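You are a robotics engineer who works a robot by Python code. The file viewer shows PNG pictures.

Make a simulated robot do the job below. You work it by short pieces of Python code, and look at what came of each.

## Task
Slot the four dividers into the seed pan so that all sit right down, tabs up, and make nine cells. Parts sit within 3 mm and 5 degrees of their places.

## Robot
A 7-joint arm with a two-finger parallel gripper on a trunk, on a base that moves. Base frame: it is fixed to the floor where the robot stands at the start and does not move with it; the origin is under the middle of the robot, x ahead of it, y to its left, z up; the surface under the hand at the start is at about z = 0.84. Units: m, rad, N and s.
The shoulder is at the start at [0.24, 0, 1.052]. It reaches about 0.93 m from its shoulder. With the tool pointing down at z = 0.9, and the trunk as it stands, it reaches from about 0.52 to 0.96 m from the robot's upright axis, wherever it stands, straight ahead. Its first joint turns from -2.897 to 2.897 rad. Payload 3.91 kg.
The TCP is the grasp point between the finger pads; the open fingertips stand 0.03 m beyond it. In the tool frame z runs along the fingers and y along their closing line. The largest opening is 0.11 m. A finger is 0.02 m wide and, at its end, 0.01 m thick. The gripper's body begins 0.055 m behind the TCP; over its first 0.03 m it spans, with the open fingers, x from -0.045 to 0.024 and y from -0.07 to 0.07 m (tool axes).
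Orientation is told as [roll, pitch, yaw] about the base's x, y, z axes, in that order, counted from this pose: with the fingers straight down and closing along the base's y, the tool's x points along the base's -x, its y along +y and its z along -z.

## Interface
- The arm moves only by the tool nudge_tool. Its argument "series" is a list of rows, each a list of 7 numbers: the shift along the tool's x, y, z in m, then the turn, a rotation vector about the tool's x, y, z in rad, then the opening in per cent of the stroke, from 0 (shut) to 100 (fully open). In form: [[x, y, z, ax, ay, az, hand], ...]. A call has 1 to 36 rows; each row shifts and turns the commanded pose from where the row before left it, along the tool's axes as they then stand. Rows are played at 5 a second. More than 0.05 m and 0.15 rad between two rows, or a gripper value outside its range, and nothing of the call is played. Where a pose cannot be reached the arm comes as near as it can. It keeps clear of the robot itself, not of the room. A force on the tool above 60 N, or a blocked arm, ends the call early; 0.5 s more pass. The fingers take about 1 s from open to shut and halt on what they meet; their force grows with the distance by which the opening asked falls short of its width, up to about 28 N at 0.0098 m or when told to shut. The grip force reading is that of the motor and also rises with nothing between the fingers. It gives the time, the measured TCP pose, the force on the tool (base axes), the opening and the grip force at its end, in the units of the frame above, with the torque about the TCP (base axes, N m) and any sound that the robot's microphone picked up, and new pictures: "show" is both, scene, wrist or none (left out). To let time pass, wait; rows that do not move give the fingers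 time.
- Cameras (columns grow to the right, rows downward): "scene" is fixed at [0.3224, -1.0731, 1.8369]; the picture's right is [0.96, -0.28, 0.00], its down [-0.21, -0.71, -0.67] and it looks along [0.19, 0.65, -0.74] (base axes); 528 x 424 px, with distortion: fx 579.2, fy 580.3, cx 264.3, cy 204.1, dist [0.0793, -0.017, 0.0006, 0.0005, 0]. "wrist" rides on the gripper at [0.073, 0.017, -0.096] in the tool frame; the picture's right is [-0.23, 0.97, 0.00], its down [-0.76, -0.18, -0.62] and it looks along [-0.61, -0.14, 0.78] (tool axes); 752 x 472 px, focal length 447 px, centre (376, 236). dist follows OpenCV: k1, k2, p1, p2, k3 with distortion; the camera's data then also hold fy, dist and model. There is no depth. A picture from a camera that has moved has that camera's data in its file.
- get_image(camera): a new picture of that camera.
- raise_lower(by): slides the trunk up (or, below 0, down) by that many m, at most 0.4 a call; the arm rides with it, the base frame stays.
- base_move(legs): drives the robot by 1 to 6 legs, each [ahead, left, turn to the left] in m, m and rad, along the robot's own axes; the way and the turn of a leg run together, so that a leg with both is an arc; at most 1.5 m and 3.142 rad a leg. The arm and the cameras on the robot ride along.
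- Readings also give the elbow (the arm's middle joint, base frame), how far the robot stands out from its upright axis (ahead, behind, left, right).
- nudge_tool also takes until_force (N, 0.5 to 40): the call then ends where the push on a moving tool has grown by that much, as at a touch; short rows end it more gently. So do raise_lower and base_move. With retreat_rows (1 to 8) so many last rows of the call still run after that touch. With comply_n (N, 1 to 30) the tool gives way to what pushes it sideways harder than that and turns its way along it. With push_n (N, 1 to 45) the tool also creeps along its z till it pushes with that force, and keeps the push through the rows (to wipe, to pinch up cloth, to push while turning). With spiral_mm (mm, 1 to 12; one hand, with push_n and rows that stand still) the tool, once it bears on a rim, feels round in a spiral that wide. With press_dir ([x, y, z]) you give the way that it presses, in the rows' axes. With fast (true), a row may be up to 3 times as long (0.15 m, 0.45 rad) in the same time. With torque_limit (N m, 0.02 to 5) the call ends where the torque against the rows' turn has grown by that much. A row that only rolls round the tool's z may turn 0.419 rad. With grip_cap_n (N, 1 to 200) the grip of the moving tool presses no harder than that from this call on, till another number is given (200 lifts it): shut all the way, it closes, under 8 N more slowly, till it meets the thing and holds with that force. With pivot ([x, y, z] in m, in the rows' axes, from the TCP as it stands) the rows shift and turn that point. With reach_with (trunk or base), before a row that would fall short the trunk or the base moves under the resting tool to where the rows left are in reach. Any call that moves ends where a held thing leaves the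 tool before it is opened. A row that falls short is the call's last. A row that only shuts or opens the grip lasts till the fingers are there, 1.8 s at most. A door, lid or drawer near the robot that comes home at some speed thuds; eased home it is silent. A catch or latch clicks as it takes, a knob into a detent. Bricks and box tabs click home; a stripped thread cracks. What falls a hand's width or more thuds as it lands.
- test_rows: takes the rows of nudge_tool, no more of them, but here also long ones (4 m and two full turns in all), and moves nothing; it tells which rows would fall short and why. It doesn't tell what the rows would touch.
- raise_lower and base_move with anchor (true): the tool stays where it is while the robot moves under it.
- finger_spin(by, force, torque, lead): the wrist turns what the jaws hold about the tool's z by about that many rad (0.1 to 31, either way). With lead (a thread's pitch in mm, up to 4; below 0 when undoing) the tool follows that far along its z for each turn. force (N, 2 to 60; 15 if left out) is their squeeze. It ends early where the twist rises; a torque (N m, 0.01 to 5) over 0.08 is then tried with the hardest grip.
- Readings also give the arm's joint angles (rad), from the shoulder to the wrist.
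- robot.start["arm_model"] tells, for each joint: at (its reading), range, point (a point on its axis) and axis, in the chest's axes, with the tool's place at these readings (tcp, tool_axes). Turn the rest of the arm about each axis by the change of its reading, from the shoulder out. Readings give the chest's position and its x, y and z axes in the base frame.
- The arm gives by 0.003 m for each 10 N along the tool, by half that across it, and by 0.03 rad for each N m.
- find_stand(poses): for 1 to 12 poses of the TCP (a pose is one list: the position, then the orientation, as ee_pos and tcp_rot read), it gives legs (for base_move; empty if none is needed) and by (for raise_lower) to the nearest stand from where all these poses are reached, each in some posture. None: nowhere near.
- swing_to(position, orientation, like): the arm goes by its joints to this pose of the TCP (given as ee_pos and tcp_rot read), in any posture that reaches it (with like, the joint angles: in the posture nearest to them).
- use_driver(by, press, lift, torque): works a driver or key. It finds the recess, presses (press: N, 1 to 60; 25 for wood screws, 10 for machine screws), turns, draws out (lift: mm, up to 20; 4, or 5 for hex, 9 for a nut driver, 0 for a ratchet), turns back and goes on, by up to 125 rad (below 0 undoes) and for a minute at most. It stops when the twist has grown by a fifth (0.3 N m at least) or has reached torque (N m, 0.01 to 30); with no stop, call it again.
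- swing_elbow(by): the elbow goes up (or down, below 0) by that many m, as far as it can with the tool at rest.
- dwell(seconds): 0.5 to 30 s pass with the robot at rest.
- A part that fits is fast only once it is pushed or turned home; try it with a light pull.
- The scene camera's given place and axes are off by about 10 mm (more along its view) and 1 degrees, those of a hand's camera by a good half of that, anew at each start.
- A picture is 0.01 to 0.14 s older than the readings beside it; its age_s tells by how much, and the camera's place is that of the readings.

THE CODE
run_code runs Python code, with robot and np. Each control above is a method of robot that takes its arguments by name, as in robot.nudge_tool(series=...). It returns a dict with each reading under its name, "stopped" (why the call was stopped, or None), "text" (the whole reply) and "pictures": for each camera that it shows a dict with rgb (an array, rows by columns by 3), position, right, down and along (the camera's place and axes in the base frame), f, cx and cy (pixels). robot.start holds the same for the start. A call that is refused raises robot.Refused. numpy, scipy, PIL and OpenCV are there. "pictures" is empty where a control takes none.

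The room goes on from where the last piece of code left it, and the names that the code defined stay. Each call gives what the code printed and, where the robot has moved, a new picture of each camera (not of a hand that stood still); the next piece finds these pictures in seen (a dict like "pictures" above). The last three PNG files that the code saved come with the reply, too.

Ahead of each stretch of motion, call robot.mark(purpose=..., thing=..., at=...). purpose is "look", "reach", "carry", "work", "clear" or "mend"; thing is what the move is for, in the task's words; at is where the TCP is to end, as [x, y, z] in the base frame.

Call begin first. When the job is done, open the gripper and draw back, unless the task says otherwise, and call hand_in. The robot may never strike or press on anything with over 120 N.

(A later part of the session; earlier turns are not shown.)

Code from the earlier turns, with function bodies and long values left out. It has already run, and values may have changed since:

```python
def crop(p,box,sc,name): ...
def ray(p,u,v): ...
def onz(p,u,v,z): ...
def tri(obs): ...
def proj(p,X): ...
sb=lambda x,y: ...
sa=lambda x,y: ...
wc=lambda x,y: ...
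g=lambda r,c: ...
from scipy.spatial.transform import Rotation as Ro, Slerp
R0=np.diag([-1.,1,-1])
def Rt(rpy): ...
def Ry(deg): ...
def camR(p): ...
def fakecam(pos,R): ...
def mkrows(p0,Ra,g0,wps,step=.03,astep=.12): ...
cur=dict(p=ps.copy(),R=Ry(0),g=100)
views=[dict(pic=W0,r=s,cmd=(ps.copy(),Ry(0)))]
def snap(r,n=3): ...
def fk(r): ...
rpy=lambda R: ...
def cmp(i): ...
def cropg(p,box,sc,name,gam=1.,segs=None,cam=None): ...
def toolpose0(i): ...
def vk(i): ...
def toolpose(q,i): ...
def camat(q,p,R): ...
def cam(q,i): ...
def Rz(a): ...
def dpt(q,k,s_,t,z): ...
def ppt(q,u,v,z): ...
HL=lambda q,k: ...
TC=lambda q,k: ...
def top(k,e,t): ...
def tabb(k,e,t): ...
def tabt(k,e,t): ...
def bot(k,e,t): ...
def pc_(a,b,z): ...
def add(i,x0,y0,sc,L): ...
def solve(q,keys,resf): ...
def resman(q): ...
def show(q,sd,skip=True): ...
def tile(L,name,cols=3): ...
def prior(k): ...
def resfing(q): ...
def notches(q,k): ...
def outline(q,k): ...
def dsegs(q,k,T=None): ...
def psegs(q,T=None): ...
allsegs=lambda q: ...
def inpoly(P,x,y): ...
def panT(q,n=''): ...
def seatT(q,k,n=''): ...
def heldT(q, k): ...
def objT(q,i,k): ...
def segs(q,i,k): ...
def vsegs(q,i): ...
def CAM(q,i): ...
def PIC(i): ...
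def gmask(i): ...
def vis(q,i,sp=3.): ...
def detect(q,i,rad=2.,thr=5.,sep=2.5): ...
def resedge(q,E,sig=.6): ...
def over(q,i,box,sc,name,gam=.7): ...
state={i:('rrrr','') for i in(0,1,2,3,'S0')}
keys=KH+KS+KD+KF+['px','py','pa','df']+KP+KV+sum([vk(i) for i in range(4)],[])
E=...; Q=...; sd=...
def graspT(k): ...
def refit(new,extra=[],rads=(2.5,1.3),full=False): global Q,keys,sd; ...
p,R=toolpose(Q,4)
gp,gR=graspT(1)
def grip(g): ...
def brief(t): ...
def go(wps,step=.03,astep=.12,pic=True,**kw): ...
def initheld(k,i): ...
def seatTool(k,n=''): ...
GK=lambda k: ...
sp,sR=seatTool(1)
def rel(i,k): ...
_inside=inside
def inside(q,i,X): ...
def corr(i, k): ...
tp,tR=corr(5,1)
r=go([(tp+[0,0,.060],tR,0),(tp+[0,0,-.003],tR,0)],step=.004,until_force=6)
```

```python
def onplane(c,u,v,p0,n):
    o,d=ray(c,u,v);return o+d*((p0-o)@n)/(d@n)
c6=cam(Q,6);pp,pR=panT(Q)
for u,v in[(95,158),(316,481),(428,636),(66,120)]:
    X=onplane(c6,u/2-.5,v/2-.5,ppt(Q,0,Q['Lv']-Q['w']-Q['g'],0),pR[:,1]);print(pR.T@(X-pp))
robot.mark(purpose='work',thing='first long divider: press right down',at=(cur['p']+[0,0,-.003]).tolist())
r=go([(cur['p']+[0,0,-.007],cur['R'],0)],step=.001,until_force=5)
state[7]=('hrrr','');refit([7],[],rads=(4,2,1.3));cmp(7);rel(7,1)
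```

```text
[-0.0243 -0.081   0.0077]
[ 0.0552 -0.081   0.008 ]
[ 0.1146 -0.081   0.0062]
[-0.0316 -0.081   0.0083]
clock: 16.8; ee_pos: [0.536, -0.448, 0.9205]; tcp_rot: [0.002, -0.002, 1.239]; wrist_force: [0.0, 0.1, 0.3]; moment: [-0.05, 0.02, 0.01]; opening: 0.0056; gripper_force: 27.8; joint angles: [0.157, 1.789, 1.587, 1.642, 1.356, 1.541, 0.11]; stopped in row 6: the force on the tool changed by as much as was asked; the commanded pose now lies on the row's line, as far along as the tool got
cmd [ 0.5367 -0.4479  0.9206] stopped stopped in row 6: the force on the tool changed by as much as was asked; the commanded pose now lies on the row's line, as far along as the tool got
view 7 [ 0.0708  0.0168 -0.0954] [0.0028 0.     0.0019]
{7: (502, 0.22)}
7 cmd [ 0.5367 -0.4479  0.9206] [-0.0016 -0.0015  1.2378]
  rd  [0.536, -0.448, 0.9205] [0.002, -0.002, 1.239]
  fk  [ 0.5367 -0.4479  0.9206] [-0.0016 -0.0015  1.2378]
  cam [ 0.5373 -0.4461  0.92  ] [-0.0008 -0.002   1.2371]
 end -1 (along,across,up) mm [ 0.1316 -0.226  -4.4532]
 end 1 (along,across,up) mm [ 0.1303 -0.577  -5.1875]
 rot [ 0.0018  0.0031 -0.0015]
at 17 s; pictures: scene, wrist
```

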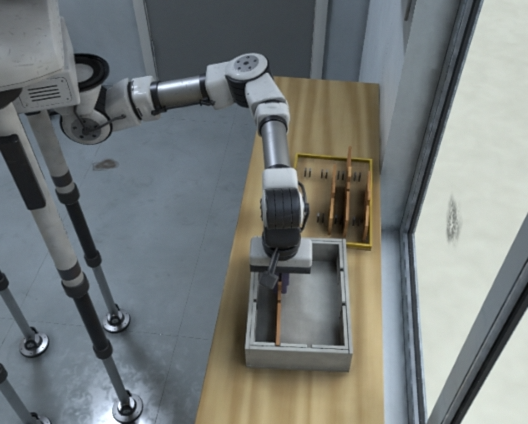

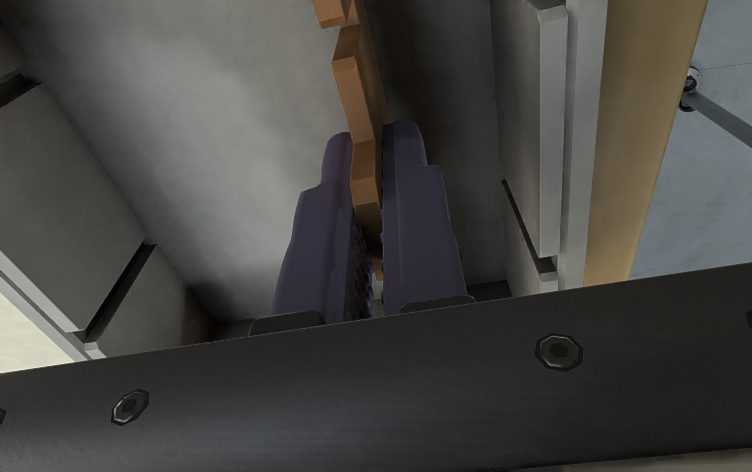

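```python
Q['tf']=.0072
cur.update(p=np.array([tp[0],tp[1],.9206]),R=tR)
def go(wps,step=.03,astep=.12,pic=True,**kw):
    rows=mkrows(cur['p'],cur['R'],cur['g'],wps,step,astep)
    r=robot.nudge_tool(series=rows,**kw)
    cur.update(p=np.array(wps[-1][0],float),R=wps[-1][1],g=wps[-1][2])
    if r['stopped']:
        p,R=fk(r)
        if 'until_force' in kw: cur['p'][2]=p[2]
        else: cur.update(p=p,R=Ro.from_matrix(R).as_matrix())
    print(brief(r['text']));print('cmd',cur['p'])
    if pic: snap(r)
    return r
c0=camat(Q,np.zeros(3),np.eye(3))
print('finger outline',[onplane(c0,u/2-.5,v/2-.5,np.array([.009,0,0]),np.array([1.,0,0])) for u,v in[(900,245),(917,316),(958,320),(980,410),(1038,572)]])
robot.mark(purpose='clear',thing='first long divider',at=(cur['p']+[0,0,.06]).tolist())
grip(17)
g0=cur['p'].copy()
r=go([(g0+[0,0,.058],cur['R'],17,.02)])
gp,gR=graspT(2);print(gp)
robot.mark(purpose='reach',thing='first short divider (one notch down, one up)',at=gp.tolist())
hv=gp+[0,0,.055];d=(hv-g0)*[1,1,0];d/=np.linalg.norm(d)
r=go([(g0+[0,0,.072]+.02*d,cur['R'],17),(hv+[0,0,.016]-.02*d,gR,17),(hv,gR,17,.014)])
state[8]=('prrr','');state[9]=('prrr','')
refit([8,9],['ds1','dt1','dh1'],rads=(4,2,1.3),full=True);show(Q,sd);cmp(8);cmp(9)
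def gcheck(i,k):
    p,R=toolpose(Q,i);gp,gR=graspT(k);print('tab in tool',R.T@(gp-p),Ro.from_matrix(R.T@gR).as_rotvec(),'cmd-actual',cur['p']-p)
gcheck(9,2)
over(Q,8,(0,0,752,380),2,'a.png');over(Q,9,(0,0,752,380),2,'b.png')
state['S9']=('prrr','');over(Q,'S9',(230,130,400,385),4,'c.png')
```

```text
finger outline [array([0.009 , 0.0228, 0.0241]), array([0.009 , 0.0225, 0.0041]), array([0.009 , 0.027 , 0.0013]), array([ 0.009 ,  0.0261, -0.0172]), array([ 0.009 ,  0.0264, -0.0407])]
grip 0.0187 0.1 [-0.7, -0.1, 0.0] None
clock: 18.5; ee_pos: [0.535, -0.4483, 0.9789]; tcp_rot: [0.002, -0.001, 1.239]; wrist_force: [0.8, 0.0, -0.3]; moment: [0.02, 0.03, 0.02]; opening: 0.0187; gripper_force: 0.1; joint angles: [0.162, 1.861, 1.513, 1.595, 1.279, 1.62, 0.133]
cmd [ 0.5358 -0.4474  0.9786]
view 8 [ 0.0721  0.017  -0.0959] [0.0018 0.0006 0.0019]
[ 0.7245 -0.2444  0.9166]
clock: 21.1; ee_pos: [0.7256, -0.2458, 0.9694]; tcp_rot: [-0.002, 0.006, 1.154]; wrist_force: [-0.4, -0.4, 0.4]; moment: [0.03, 0.01, -0.02]; opening: 0.0187; gripper_force: 0.0; joint angles: [-0.344, 1.792, 1.473, 1.578, 1.346, 1.66, 0.73]
cmd [ 0.7245 -0.2444  0.9716]
view 9 [ 0.0742  0.017  -0.0967] [-0.0017 -0.0022 -0.0016]
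{8: (668, 0.213), 9: (578, 0.208)}
hx=-0.0073±0.0002; hy=-0.0014±0.0001; hz=0.0027±0.0010; ha=0.0083±0.0005; hb=-0.0034±0.0005; hc=-0.0027±0.0009; sx=0.0054±0.0044; sy=0.0051±0.0029; sz=0.0006±0.0036; sa=0.0143±0.0034; sb=0.0004±0.0045; sc=-0.0031±0.0013; x1=0.6738±0.0003; y1=-0.1685±0.0003; a1=1.1249±0.0009; x2=0.7287±0.0003; y2=-0.2352±0.0003; a2=1.1553±0.0010; x3=0.7728±0.0003; y3=-0.2183±0.0003; a3=1.1579±0.0010; x4=0.7957±0.0004; y4=-0.2782±0.0003; a4=1.1226±0.0011; fz=0.0299±0.0010; fw=0.0098±0.0001; fo=0.0008±0.0002; px=0.5683±0.0003; py=-0.4708±0.0003; pa=1.2378±0.0009; df=0.5183±0.2804; z0=0.8430±0.0011; Lu=0.1298±0.0002; Lv=0.0948±0.0001; g=0.0058±0.0000; dz=0.0001±0.0000; v1=-0.0380±0.0001; v2=0.0180±0.0001; u1=-0.0280±0.0001; u2=0.0520±0.0001; sw=0.0073±0.0000; ch=0.0020±0.0000; zb=0.8462±0.0011; h=0.0596±0.0001; th=0.0058±0.0000; LL=0.1203±0.0002; LS=0.0854±0.0001; tw=0.0159±0.0000; tH=0.0219±0.0000; tc=0.0040±0.0000; nw=0.0073±0.0000; nc=0.0020±0.0000; nd=0.0303±0.0001; gx1=-0.0008±0.0002; gy1=0.0000±0.0001; gz1=0.0107±0.0011; ga1=-0.0005±0.0007; gb1=0.0055±0.0018; gc1=0.0020±0.0013; ds1=0.0001±0.0001; dt1=-0.0003±0.0001; dh1=0.0002±0.0003
8 cmd [ 0.5358 -0.4474  0.9786] [-0.0011 -0.0057  1.2389]
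  rd  [0.535, -0.4483, 0.9789] [0.002, -0.001, 1.239]
  fk  [ 0.5358 -0.4481  0.9795] [-0.0001 -0.0006  1.2361]
  cam [ 0.5356 -0.4477  0.9788] [ 0.0002 -0.0004  1.2371]
9 cmd [ 0.7245 -0.2444  0.9716] [0.     0.     1.1554]
  rd  [0.7256, -0.2458, 0.9694] [-0.002, 0.006, 1.154]
  fk  [ 0.726  -0.2447  0.9707] [-0.0017  0.0049  1.1561]
  cam [ 0.725  -0.2466  0.9702] [-0.0003  0.0038  1.1556]
tab in tool [-0.001   0.0013  0.0537] [-0.0017 -0.0045 -0.0003] cmd-actual [-0.0009  0.0011  0.0011]
at 21 s; pictures: scene, wrist, a.png, b.png, c.png
```

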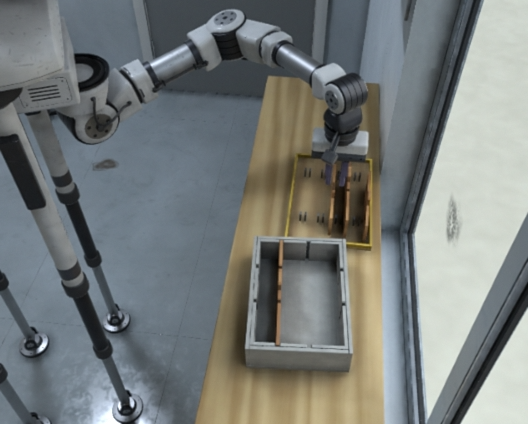

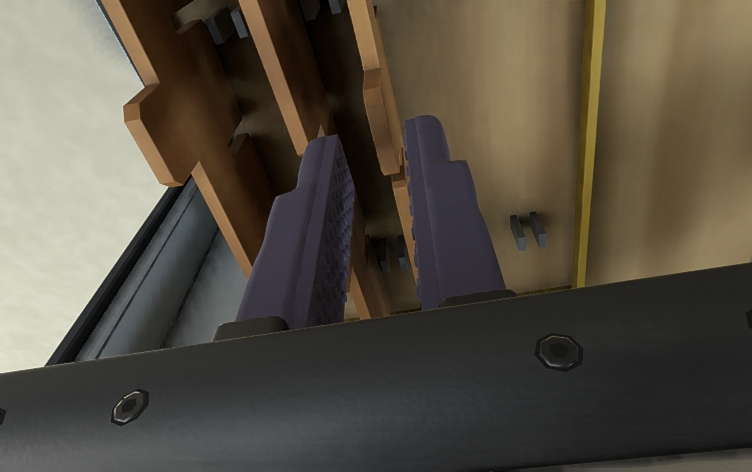

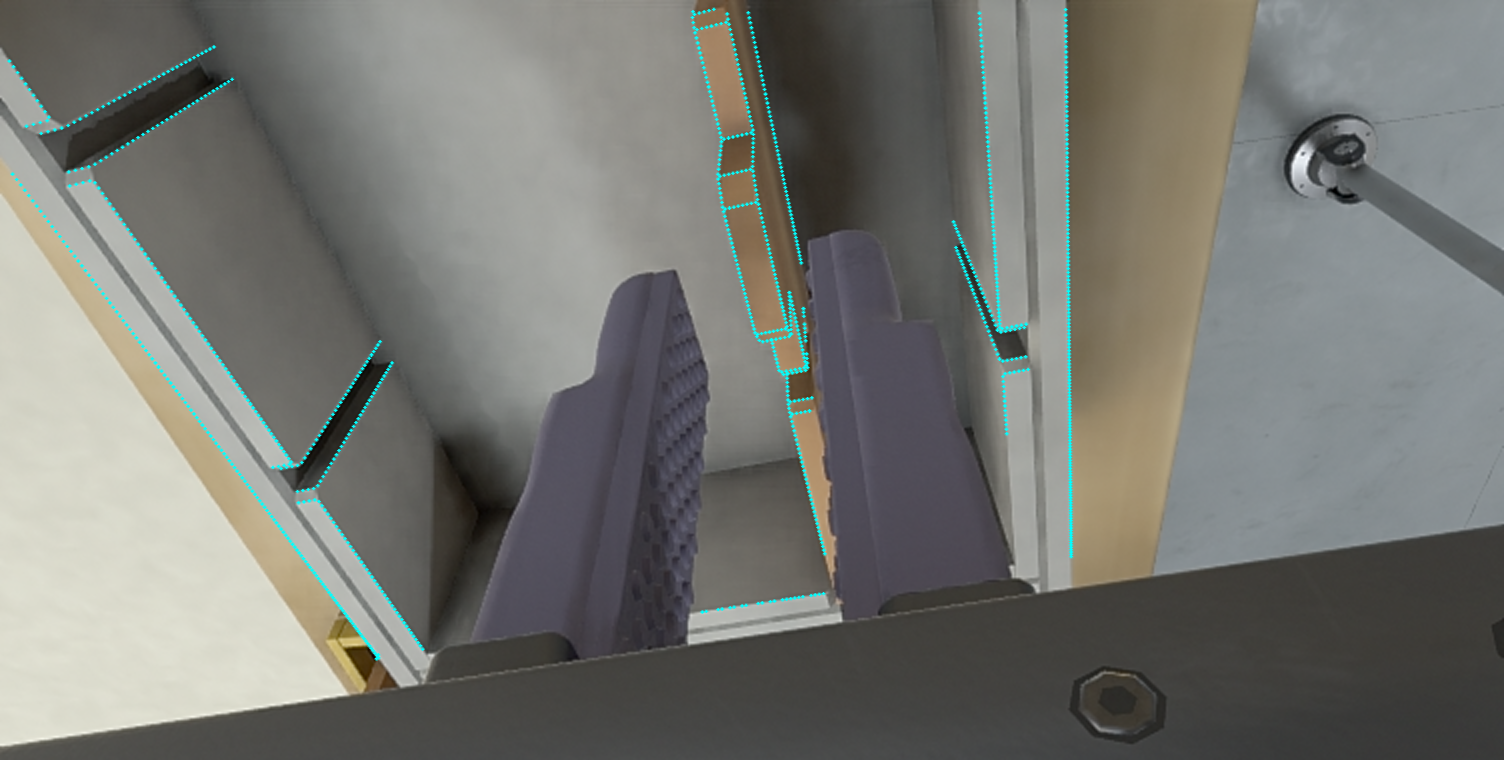

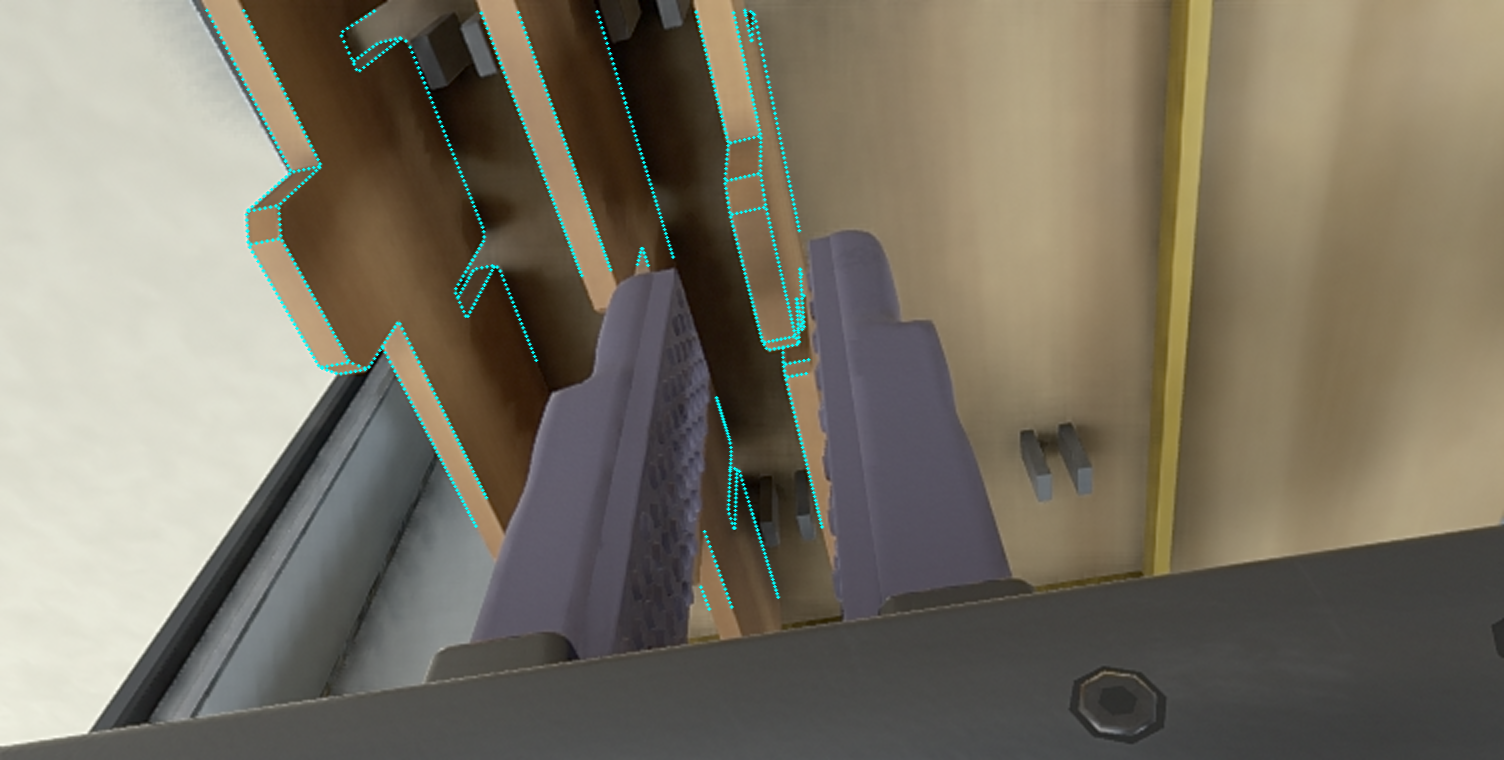

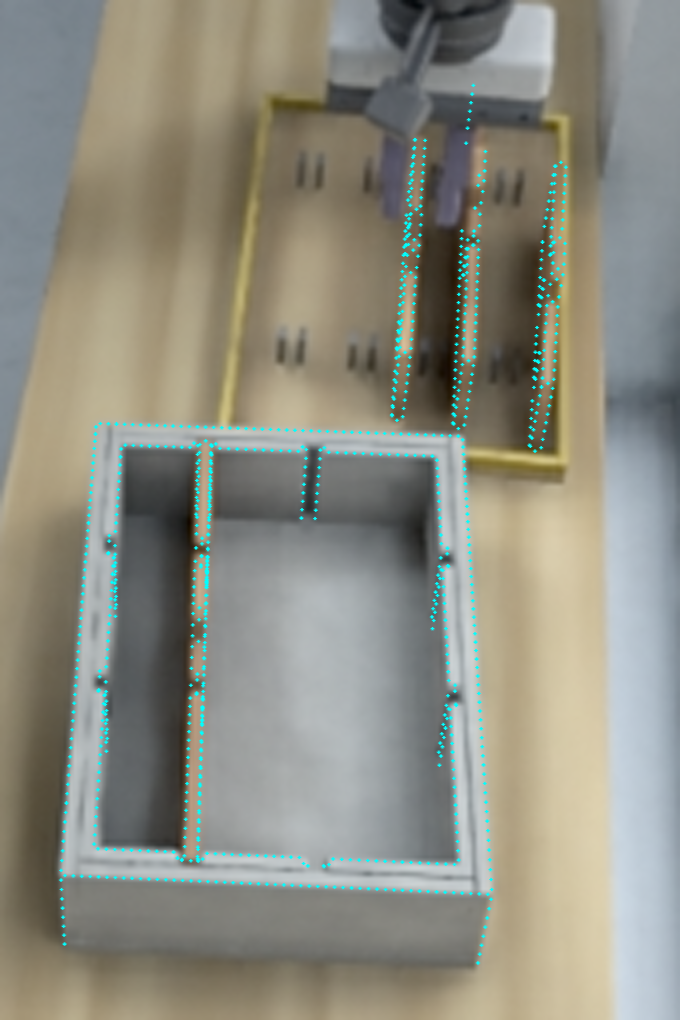

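```python
def pick(k,iv,st):
    gp,gR=graspT(k);p,R=toolpose(Q,iv);ep=cur['p']-p
    r=go([(gp+.7*ep,gR,17)],step=.011)
    i=len(views)-1;state[i]=(st,'');refit([i],[],rads=(4,2,1.3));gcheck(i,k)
    p,R=toolpose(Q,i);e=R.T@(gp-p)
    if r['stopped'] or abs(e[1])>.0016: return None
    initheld(k,i);r=grip(0)
    return i if .002<r['opening']<.008 else None
def carry(k,name,st,hz=.072):
    sp,sR=seatTool(k);print(sp,rpy(sR))
    robot.mark(purpose='carry',thing=name,at=sp.tolist())
    g0=cur['p'].copy();hv=sp+[0,0,hz];d=(hv-g0)*[1,1,0];d/=np.linalg.norm(d)
    r=go([(g0+[0,0,.012],cur['R'],0),(g0+[0,0,.092],cur['R'],0,.021),(g0+[0,0,.106]+.015*d,cur['R'],0),(sp+[0,0,.102]-.014*d,sR,0),(sp+[0,0,.09]-.002*d,sR,0),(hv,sR,0,.01)])
    i=len(views)-1;state[i]=(st,'');refit([i],GK(k),rads=(4,2,1.3),full=True);cmp(i);print([round(float(Q[c]),4) for c in GK(k)]);rel(i,k)
    over(Q,i,(0,0,752,380),2,'a.png');return i
i=pick(2,9,'prrr')
if i: i=carry(2,'first short divider (one notch down, one up)','phrr')
```

```text
clock: 22.5; ee_pos: [0.723, -0.2458, 0.9154]; tcp_rot: [-0.002, 0.005, 1.154]; wrist_force: [-0.4, -0.7, 0.3]; moment: [0.0, 0.02, 0.02]; opening: 0.0187; gripper_force: 0.1; joint angles: [-0.354, 1.726, 1.541, 1.627, 1.412, 1.588, 0.709]
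cmd [ 0.724  -0.2436  0.9176]
view 10 [ 0.0719  0.016  -0.0979] [-0.0012 -0.0019 -0.0027]
{10: (722, 0.212)}
tab in tool [-0.0005 -0.0005  0.0002] [-0.001  -0.0029  0.0009] cmd-actual [0.0001 0.001  0.0006]
grip 0.0055 28.3 [-0.6, 0.0, 0.5] None
[ 0.5754 -0.4182  0.921 ] [-0.      0.0029 -0.333 ]
clock: 28.3; ee_pos: [0.575, -0.4187, 0.9919]; tcp_rot: [-0.003, 0.005, -0.333]; wrist_force: [0.8, -0.9, -0.3]; moment: [0.0, 0.0, 0.0]; opening: 0.0055; gripper_force: 28.0; joint angles: [0.08, 1.772, 1.396, 1.585, 1.36, 1.737, 1.775]
cmd [ 0.5754 -0.4182  0.993 ]
view 11 [ 0.0721  0.0178 -0.0951] [ 0.0003 -0.0013  0.0001]
{11: (1019, 0.194)}
11 cmd [ 0.5754 -0.4182  0.993 ] [-0.      0.0029 -0.333 ]
  rd  [0.575, -0.4187, 0.9919] [-0.003, 0.005, -0.333]
  fk  [ 0.576  -0.4178  0.9922] [-0.0029  0.0037 -0.3342]
  cam [ 0.5762 -0.4183  0.9911] [-0.0033  0.0037 -0.3331]
[0.0002, 0.0002, 0.0098, 0.0019, -0.0077, -0.0002]
 end -1 (along,across,up) mm [-0.3669  0.0864 72.1635]
 end 1 (along,across,up) mm [-0.3673 -0.0508 72.4962]
 rot [-0.0057 -0.0019 -0.0008]
at 28 s; pictures: scene, wrist, a.png
```

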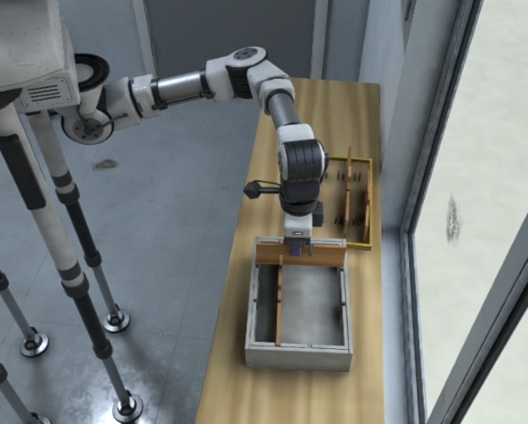

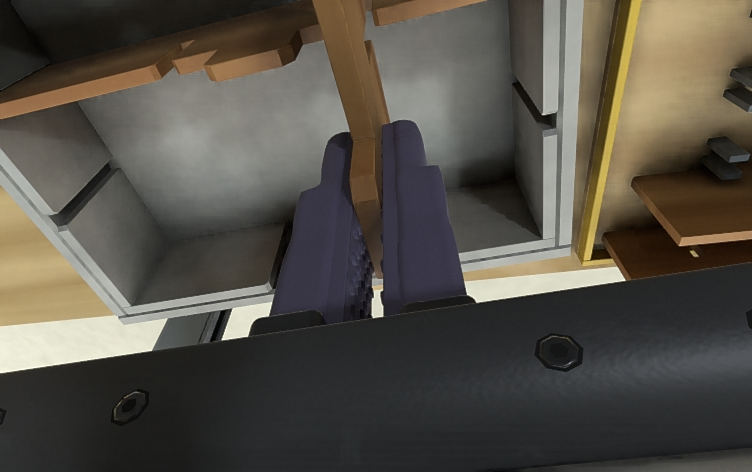

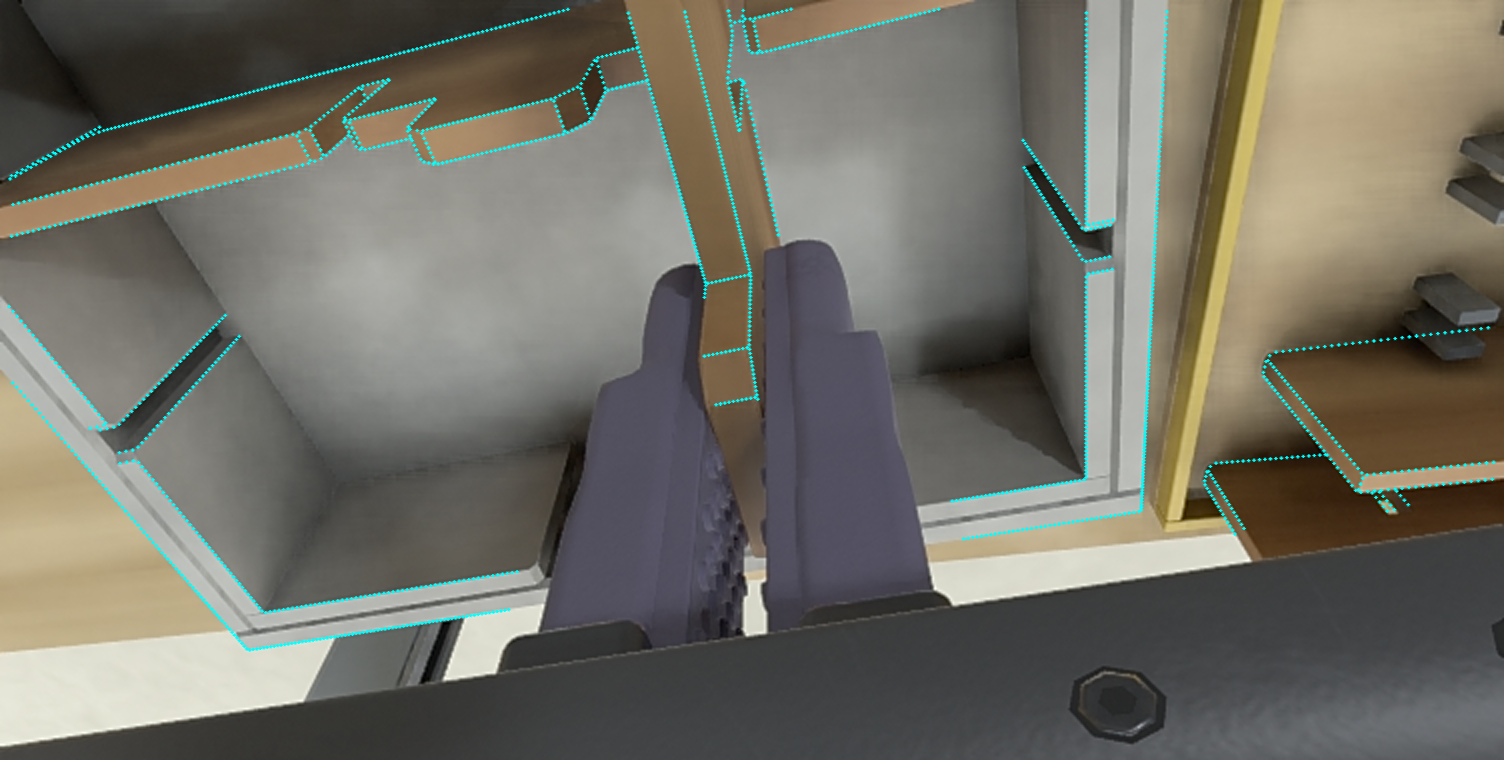

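```python
def lower(k,iv):
    tp,tR=corr(iv,k);print(tp,rpy(tR))
    r=go([(tp+[0,0,.064],tR,0),(tp+[0,0,.004],tR,0),(tp+[0,0,-.006],tR,0,.00125)],step=.004,until_force=6)
    i=len(views)-1;state[i]=state[iv];refit([i],[],rads=(4,2,1.3));cmp(i);rel(i,k)
    over(Q,i,(0,0,752,380),2,'a.png');return i
i=lower(2,11)
```

```text
track err [-0.0002 -0.0001  0.0011] [ 0.0027 -0.004   0.0008]
[ 0.5758 -0.4187  0.9204] [ 0.0038  0.0063 -0.3326]
clock: 33.7; ee_pos: [0.5741, -0.4192, 0.9199]; tcp_rot: [0.006, 0.004, -0.332]; wrist_force: [-0.4, 0.4, 1.4]; moment: [0.0, -0.07, 0.03]; opening: 0.0055; gripper_force: 27.9; joint angles: [0.07, 1.686, 1.491, 1.641, 1.447, 1.646, 1.754]; stopped in row 24: the force on the tool changed by as much as was asked; the commanded pose now lies on the row's line, as far along as the tool got
cmd [ 0.5758 -0.4187  0.9208]
view 12 [ 0.0725  0.0181 -0.0957] [-0.0004 -0.0006  0.0006]
{12: (825, 0.257)}
12 cmd [ 0.5758 -0.4187  0.9208] [ 0.0038  0.0063 -0.3326]
  rd  [0.5741, -0.4192, 0.9199] [0.006, 0.004, -0.332]
  fk  [ 0.5755 -0.4186  0.9208] [ 0.0035  0.0037 -0.3324]
  cam [ 0.5749 -0.4183  0.9196] [ 0.0064  0.0034 -0.3326]
 end -1 (along,across,up) mm [-0.214   0.374   0.4283]
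 end 1 (along,across,up) mm [-0.2152  0.1012  1.0074]
 rot [ 0.0009 -0.0034 -0.0016]
at 34 s; pictures: scene, wrist, a.png
```

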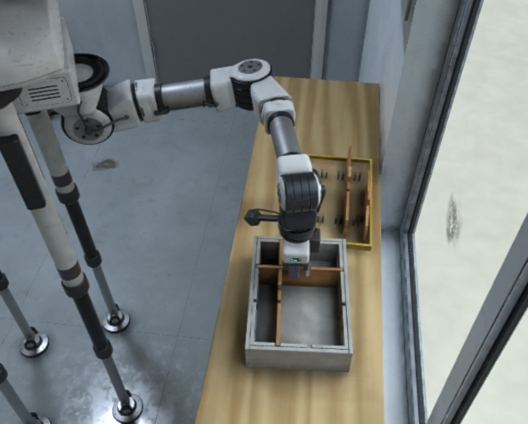

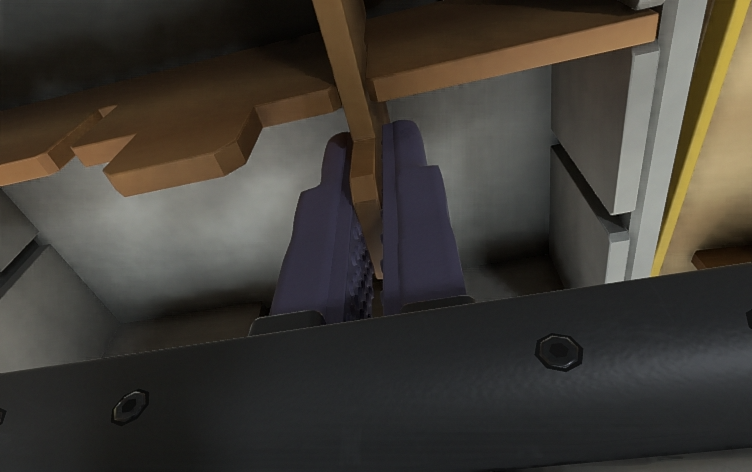

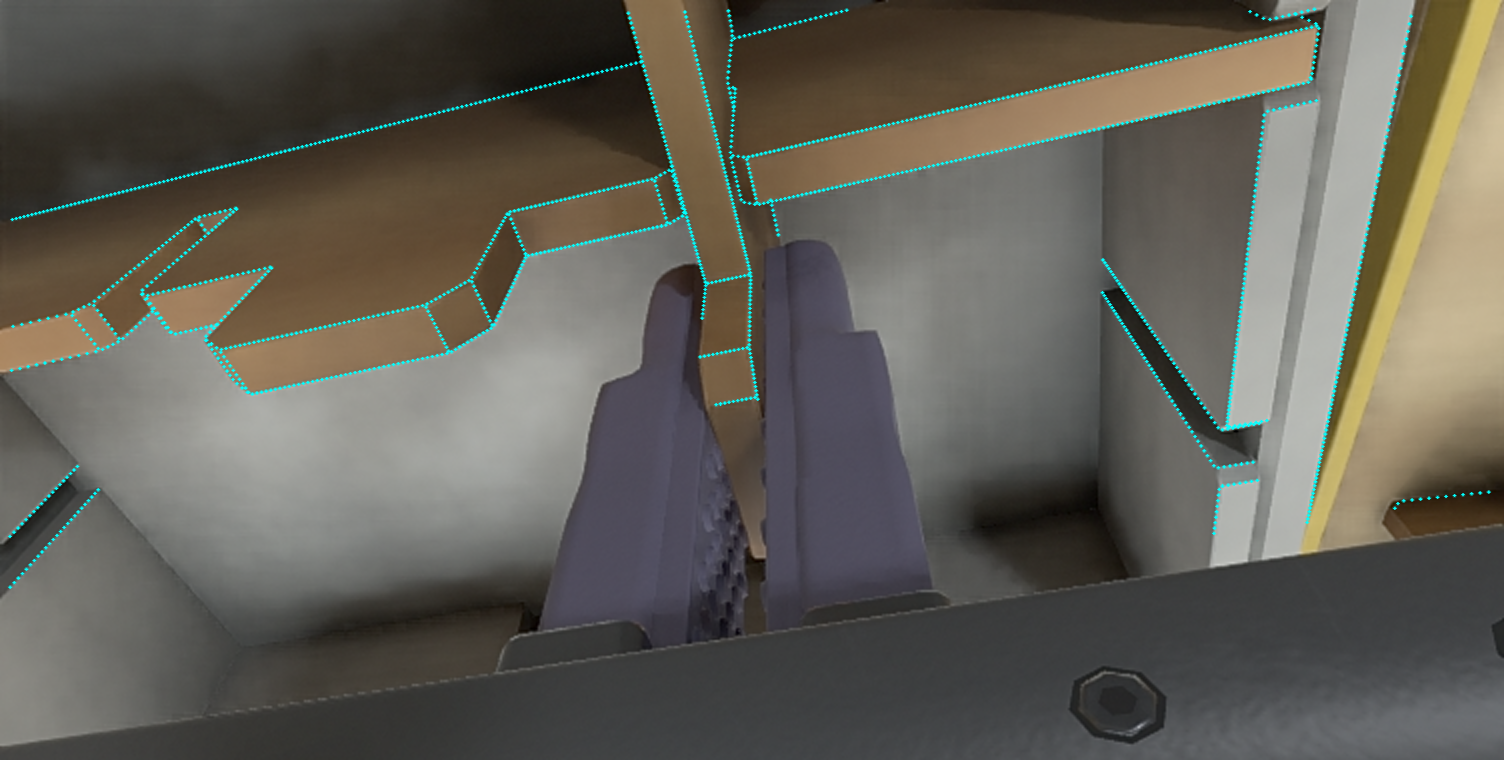

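```python
def nextone(prev,k,name,st):
    robot.mark(purpose='clear',thing=prev,at=(cur['p']+[0,0,.058]).tolist())
    grip(17);g0=cur['p'].copy()
    r=go([(g0+[0,0,.058],cur['R'],17,.02)]);a=len(views)-1
    if r['stopped']: return
    gp,gR=graspT(k);print(gp)
    robot.mark(purpose='reach',thing=name,at=gp.tolist())
    hv=gp+[0,0,.055];d=(hv-g0)*[1,1,0];d/=np.linalg.norm(d)
    r=go([(g0+[0,0,.072]+.02*d,cur['R'],17),(hv+[0,0,.016]-.02*d,gR,17),(hv,gR,17,.014)]);b=len(views)-1
    state[a]=state[b]=(st,'');ex=[f'd{c}{k-1}' for c in 'sth']
    refit([a,b],ex,rads=(4,2,1.3),full=True);print({c:round(float(Q[c]),4) for c in ex});gcheck(b,k)
    over(Q,a,(0,0,752,380),2,'a.png');over(Q,b,(0,0,752,380),2,'b.png');return b
i=nextone('first short divider',3,'second long divider (one notch up, one down)','pprr')
```

```text
grip 0.0186 0.1 [0.5, -0.3, 0.5] None
clock: 35.4; ee_pos: [0.5751, -0.4197, 0.9789]; tcp_rot: [0.004, 0.004, -0.332]; wrist_force: [0.2, 0.1, 0.4]; moment: [-0.01, 0.02, 0.01]; opening: 0.0186; gripper_force: 0.0; joint angles: [0.082, 1.761, 1.421, 1.593, 1.374, 1.719, 1.772]
cmd [ 0.5758 -0.4187  0.9788]
view 13 [ 0.0735  0.0178 -0.095 ] [-0.0001 -0.0015 -0.0006]
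[ 0.7776 -0.2073  0.9167]
clock: 39.0; ee_pos: [0.7786, -0.2058, 0.9712]; tcp_rot: [0.002, 0.004, 1.157]; wrist_force: [0.4, -0.5, 0.3]; moment: [-0.01, 0.01, 0.0]; opening: 0.0186; gripper_force: 0.0; joint angles: [-0.367, 1.784, 1.494, 1.431, 1.365, 1.674, 0.902]
cmd [ 0.7776 -0.2073  0.9717]
view 14 [ 0.0738  0.0173 -0.0941] [0.0007 0.0015 0.0009]
{13: (991, 0.203), 14: (278, 0.225)}
{'ds2': -0.0004, 'dt2': 0.0003, 'dh2': 0.0004}
tab in tool [0.0007 0.0001 0.0539] [ 0.001  -0.0046 -0.0023] cmd-actual [-0.0005 -0.0009  0.001 ]
at 39 s; pictures: scene, wrist, a.png, b.png
```

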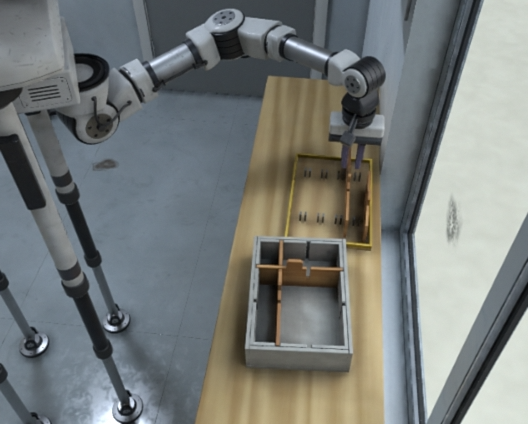

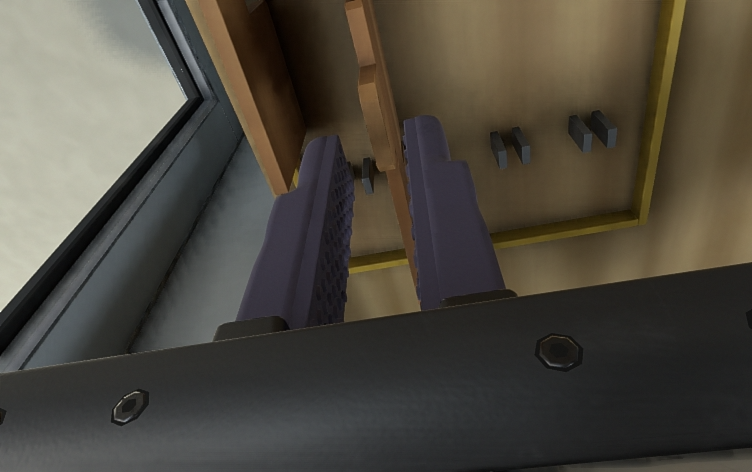

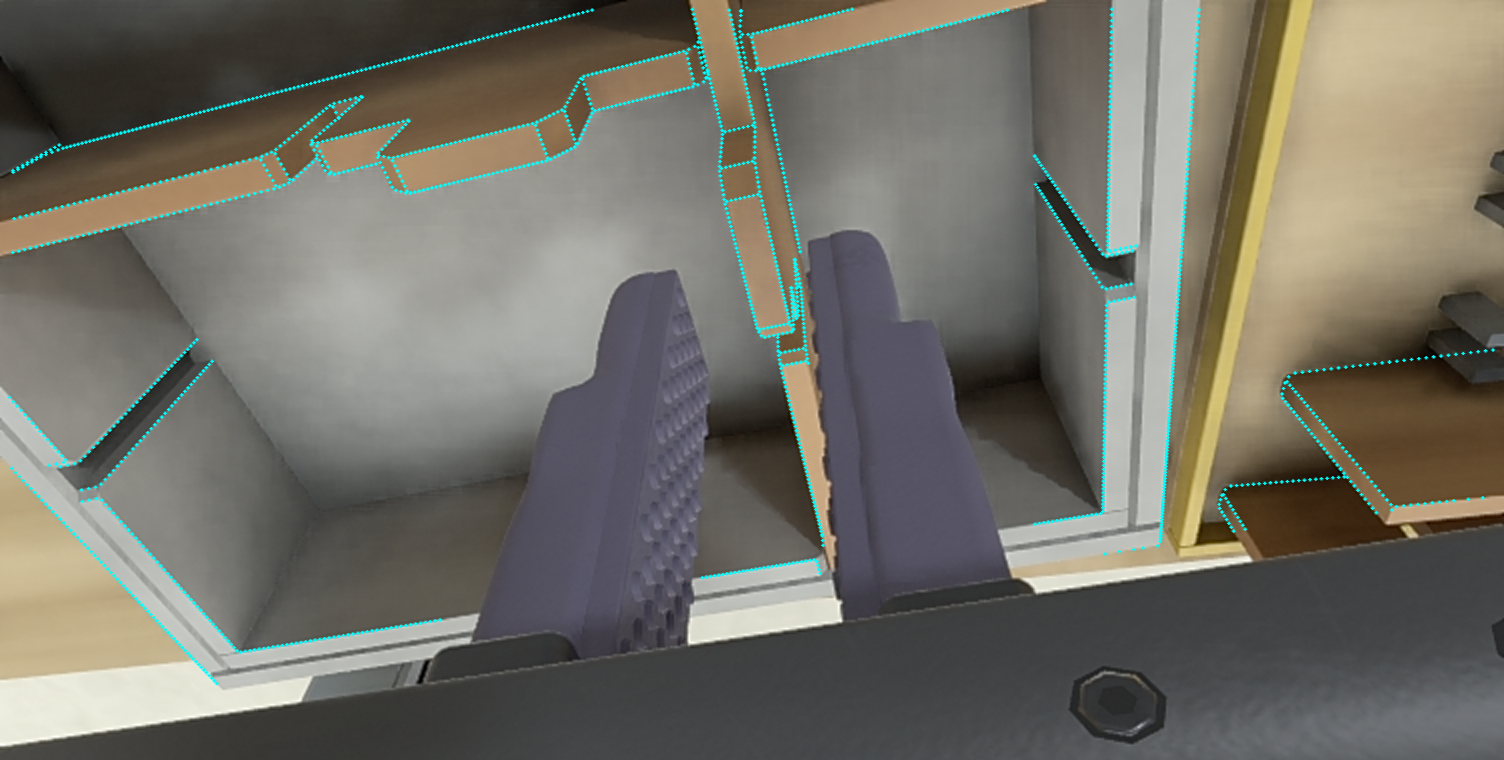

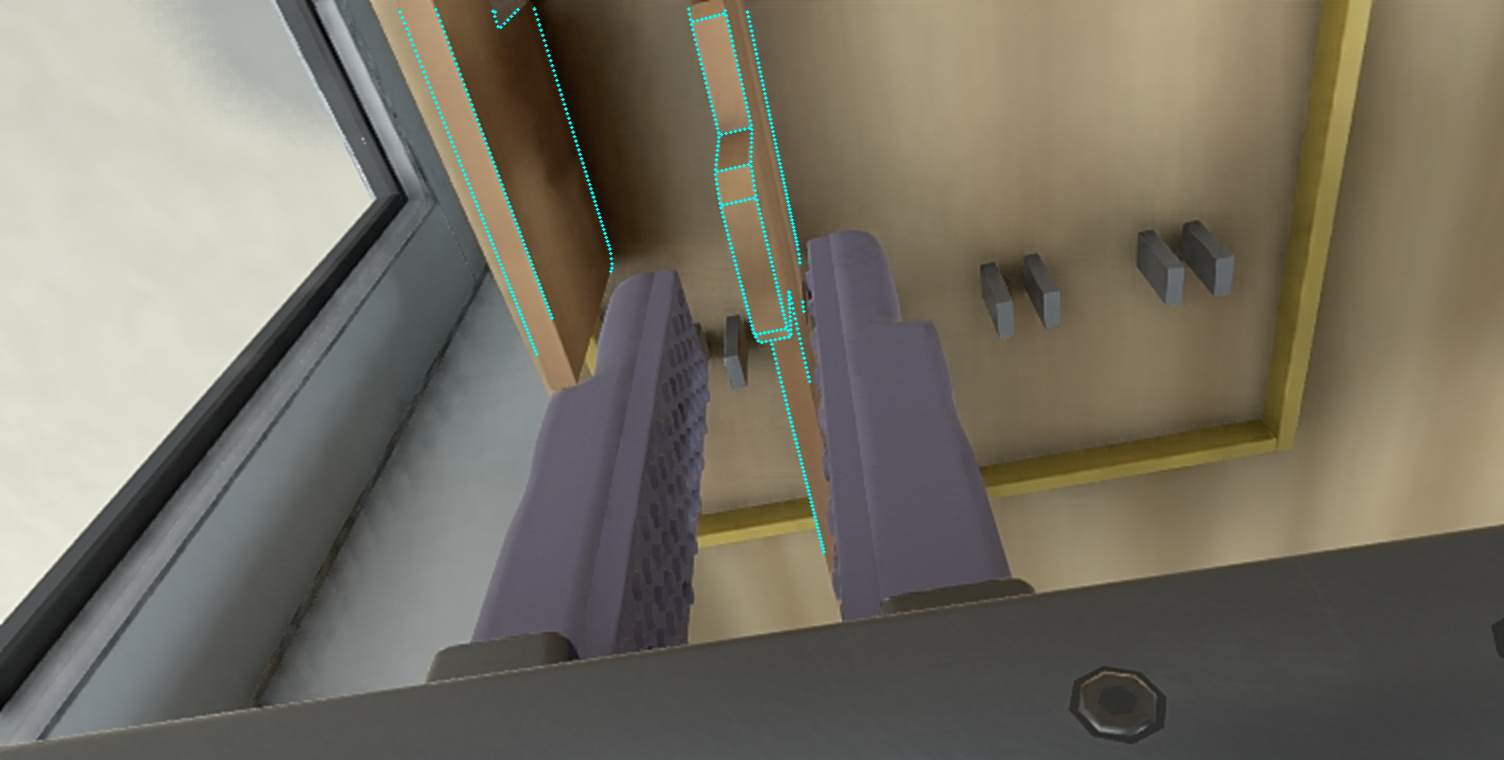

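```python
i=pick(3,14,'pprr')
if i: i=carry(3,'second long divider (one notch up, one down)','pphr')
```

```text
clock: 40.4; ee_pos: [0.7775, -0.208, 0.9153]; tcp_rot: [0.0, 0.004, 1.157]; wrist_force: [-1.0, -0.1, 0.1]; moment: [-0.06, 0.01, 0.01]; opening: 0.0186; gripper_force: 0.0; joint angles: [-0.377, 1.717, 1.553, 1.478, 1.422, 1.599, 0.883]
cmd [ 0.7772 -0.2079  0.9174]
view 15 [ 0.0718  0.0188 -0.0968] [-0.0005  0.0023  0.0043]
{15: (470, 0.255)}
tab in tool [-0.0006 -0.0002 -0.0005] [ 0.0001 -0.0051 -0.0025] cmd-actual [ 0.0001 -0.0002  0.0011]
grip 0.0054 27.9 [0.1, -0.1, -0.5] None
[ 0.589  -0.4659  0.9204] [-0.      0.0051  1.2381]
clock: 45.5; ee_pos: [0.5889, -0.4659, 0.9921]; tcp_rot: [0.002, 0.01, 1.237]; wrist_force: [-0.5, -0.4, -0.7]; moment: [0.0, 0.03, -0.02]; opening: 0.0054; gripper_force: 28.1; joint angles: [0.208, 1.866, 1.541, 1.384, 1.279, 1.644, 0.295]
cmd [ 0.589  -0.4659  0.9924]
view 16 [ 0.0729  0.017  -0.0953] [-0.0024 -0.0004  0.0001]
{16: (992, 0.204)}
16 cmd [ 0.589  -0.4659  0.9924] [-0.      0.0051  1.2381]
  rd  [0.5889, -0.4659, 0.9921] [0.002, 0.01, 1.237]
  fk  [ 0.589  -0.4658  0.992 ] [0.0036 0.0105 1.238 ]
  cam [ 0.5887 -0.4657  0.9914] [0.0044 0.0096 1.2369]
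[-0.0005, 0.0, 0.0109, -0.0006, 0.0067, 0.001]
 end -1 (along,across,up) mm [-0.7151 -0.4665 73.5191]
 end 1 (along,across,up) mm [-0.7523 -0.6053 69.2866]
 rot [ 0.0047  0.0176 -0.0006]
at 45 s; pictures: scene, wrist, a.png
```

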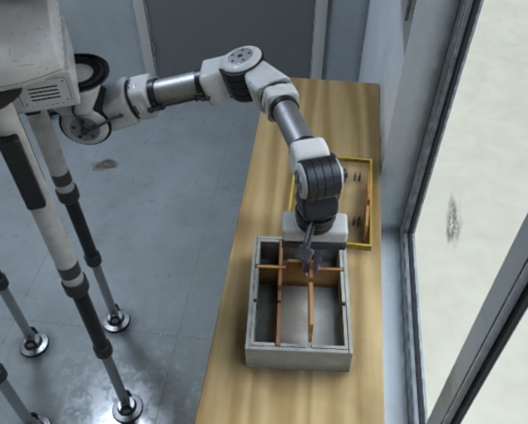

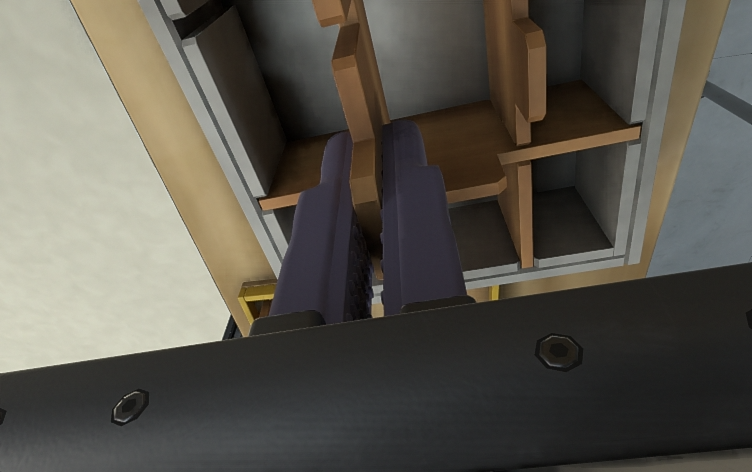

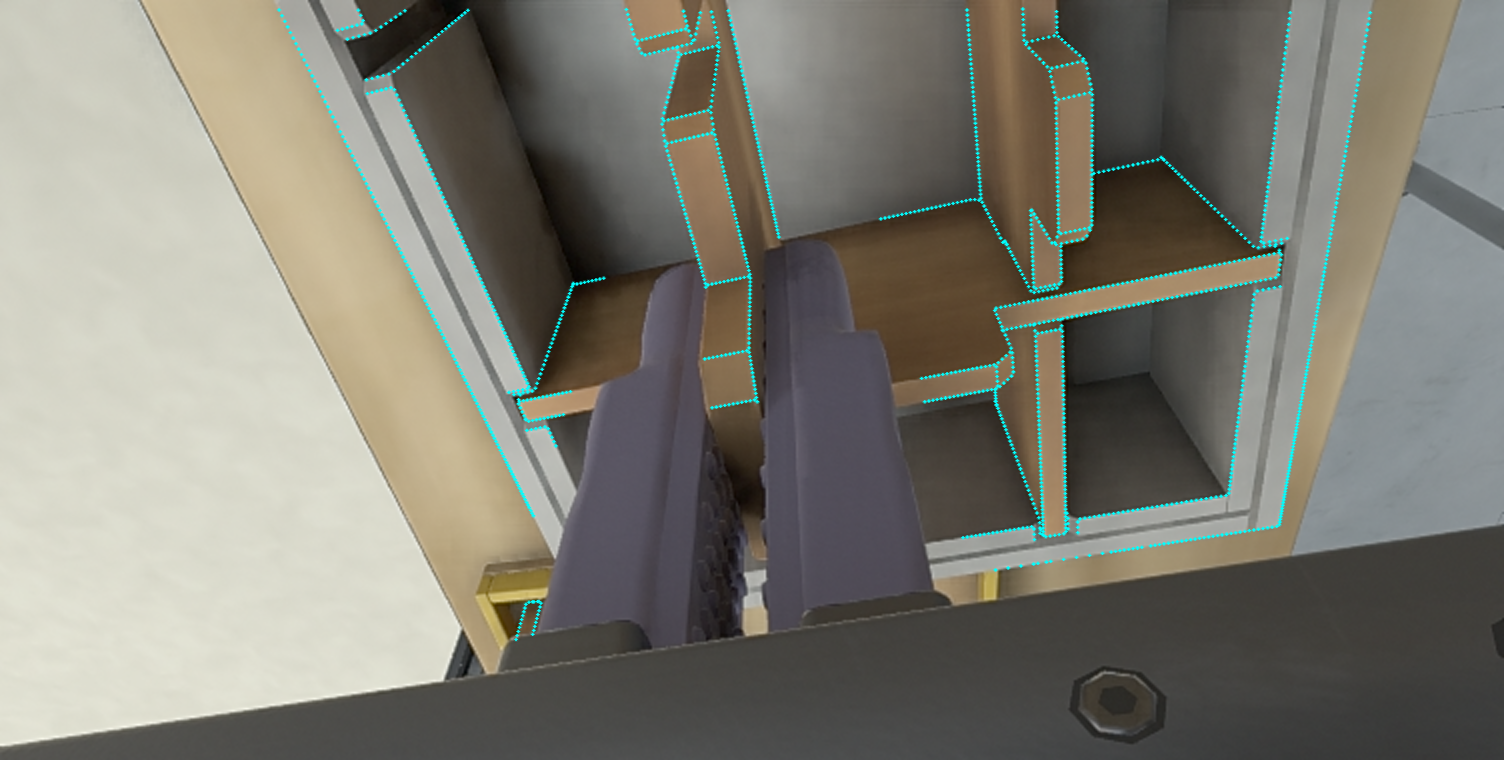

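```python
i=lower(3,16)
```

```text
track err [-0.0009 -0.0002  0.0004] [ 0.004  -0.0058 -0.0002]
[ 0.5883 -0.466   0.9211] [-0.0026 -0.0096  1.2388]
clock: 50.9; ee_pos: [0.5888, -0.467, 0.9201]; tcp_rot: [-0.003, -0.003, 1.237]; wrist_force: [0.0, -0.5, 0.3]; moment: [-0.01, 0.01, 0.01]; opening: 0.0054; gripper_force: 27.9; joint angles: [0.199, 1.784, 1.62, 1.45, 1.358, 1.55, 0.264]; stopped in row 24: the force on the tool changed by as much as was asked; the commanded pose now lies on the row's line, as far along as the tool got
cmd [ 0.5883 -0.466   0.9209]
view 17 [ 0.071   0.0179 -0.0961] [-0.0014  0.0004  0.    ]
{17: (863, 0.287)}
17 cmd [ 0.5883 -0.466   0.9209] [-0.0026 -0.0096  1.2388]
  rd  [0.5888, -0.467, 0.9201] [-0.003, -0.003, 1.237]
  fk  [ 0.5889 -0.4651  0.9209] [-0.0042 -0.0026  1.2363]
  cam [ 0.5885 -0.4648  0.9201] [-0.0016 -0.0026  1.237 ]
 end -1 (along,across,up) mm [0.3579 0.5906 0.613 ]
 end 1 (along,across,up) mm [ 0.3497  0.227  -1.3319]
 rot [-0.0031  0.0081 -0.0015]
at 51 s; pictures: scene, wrist, a.png
```

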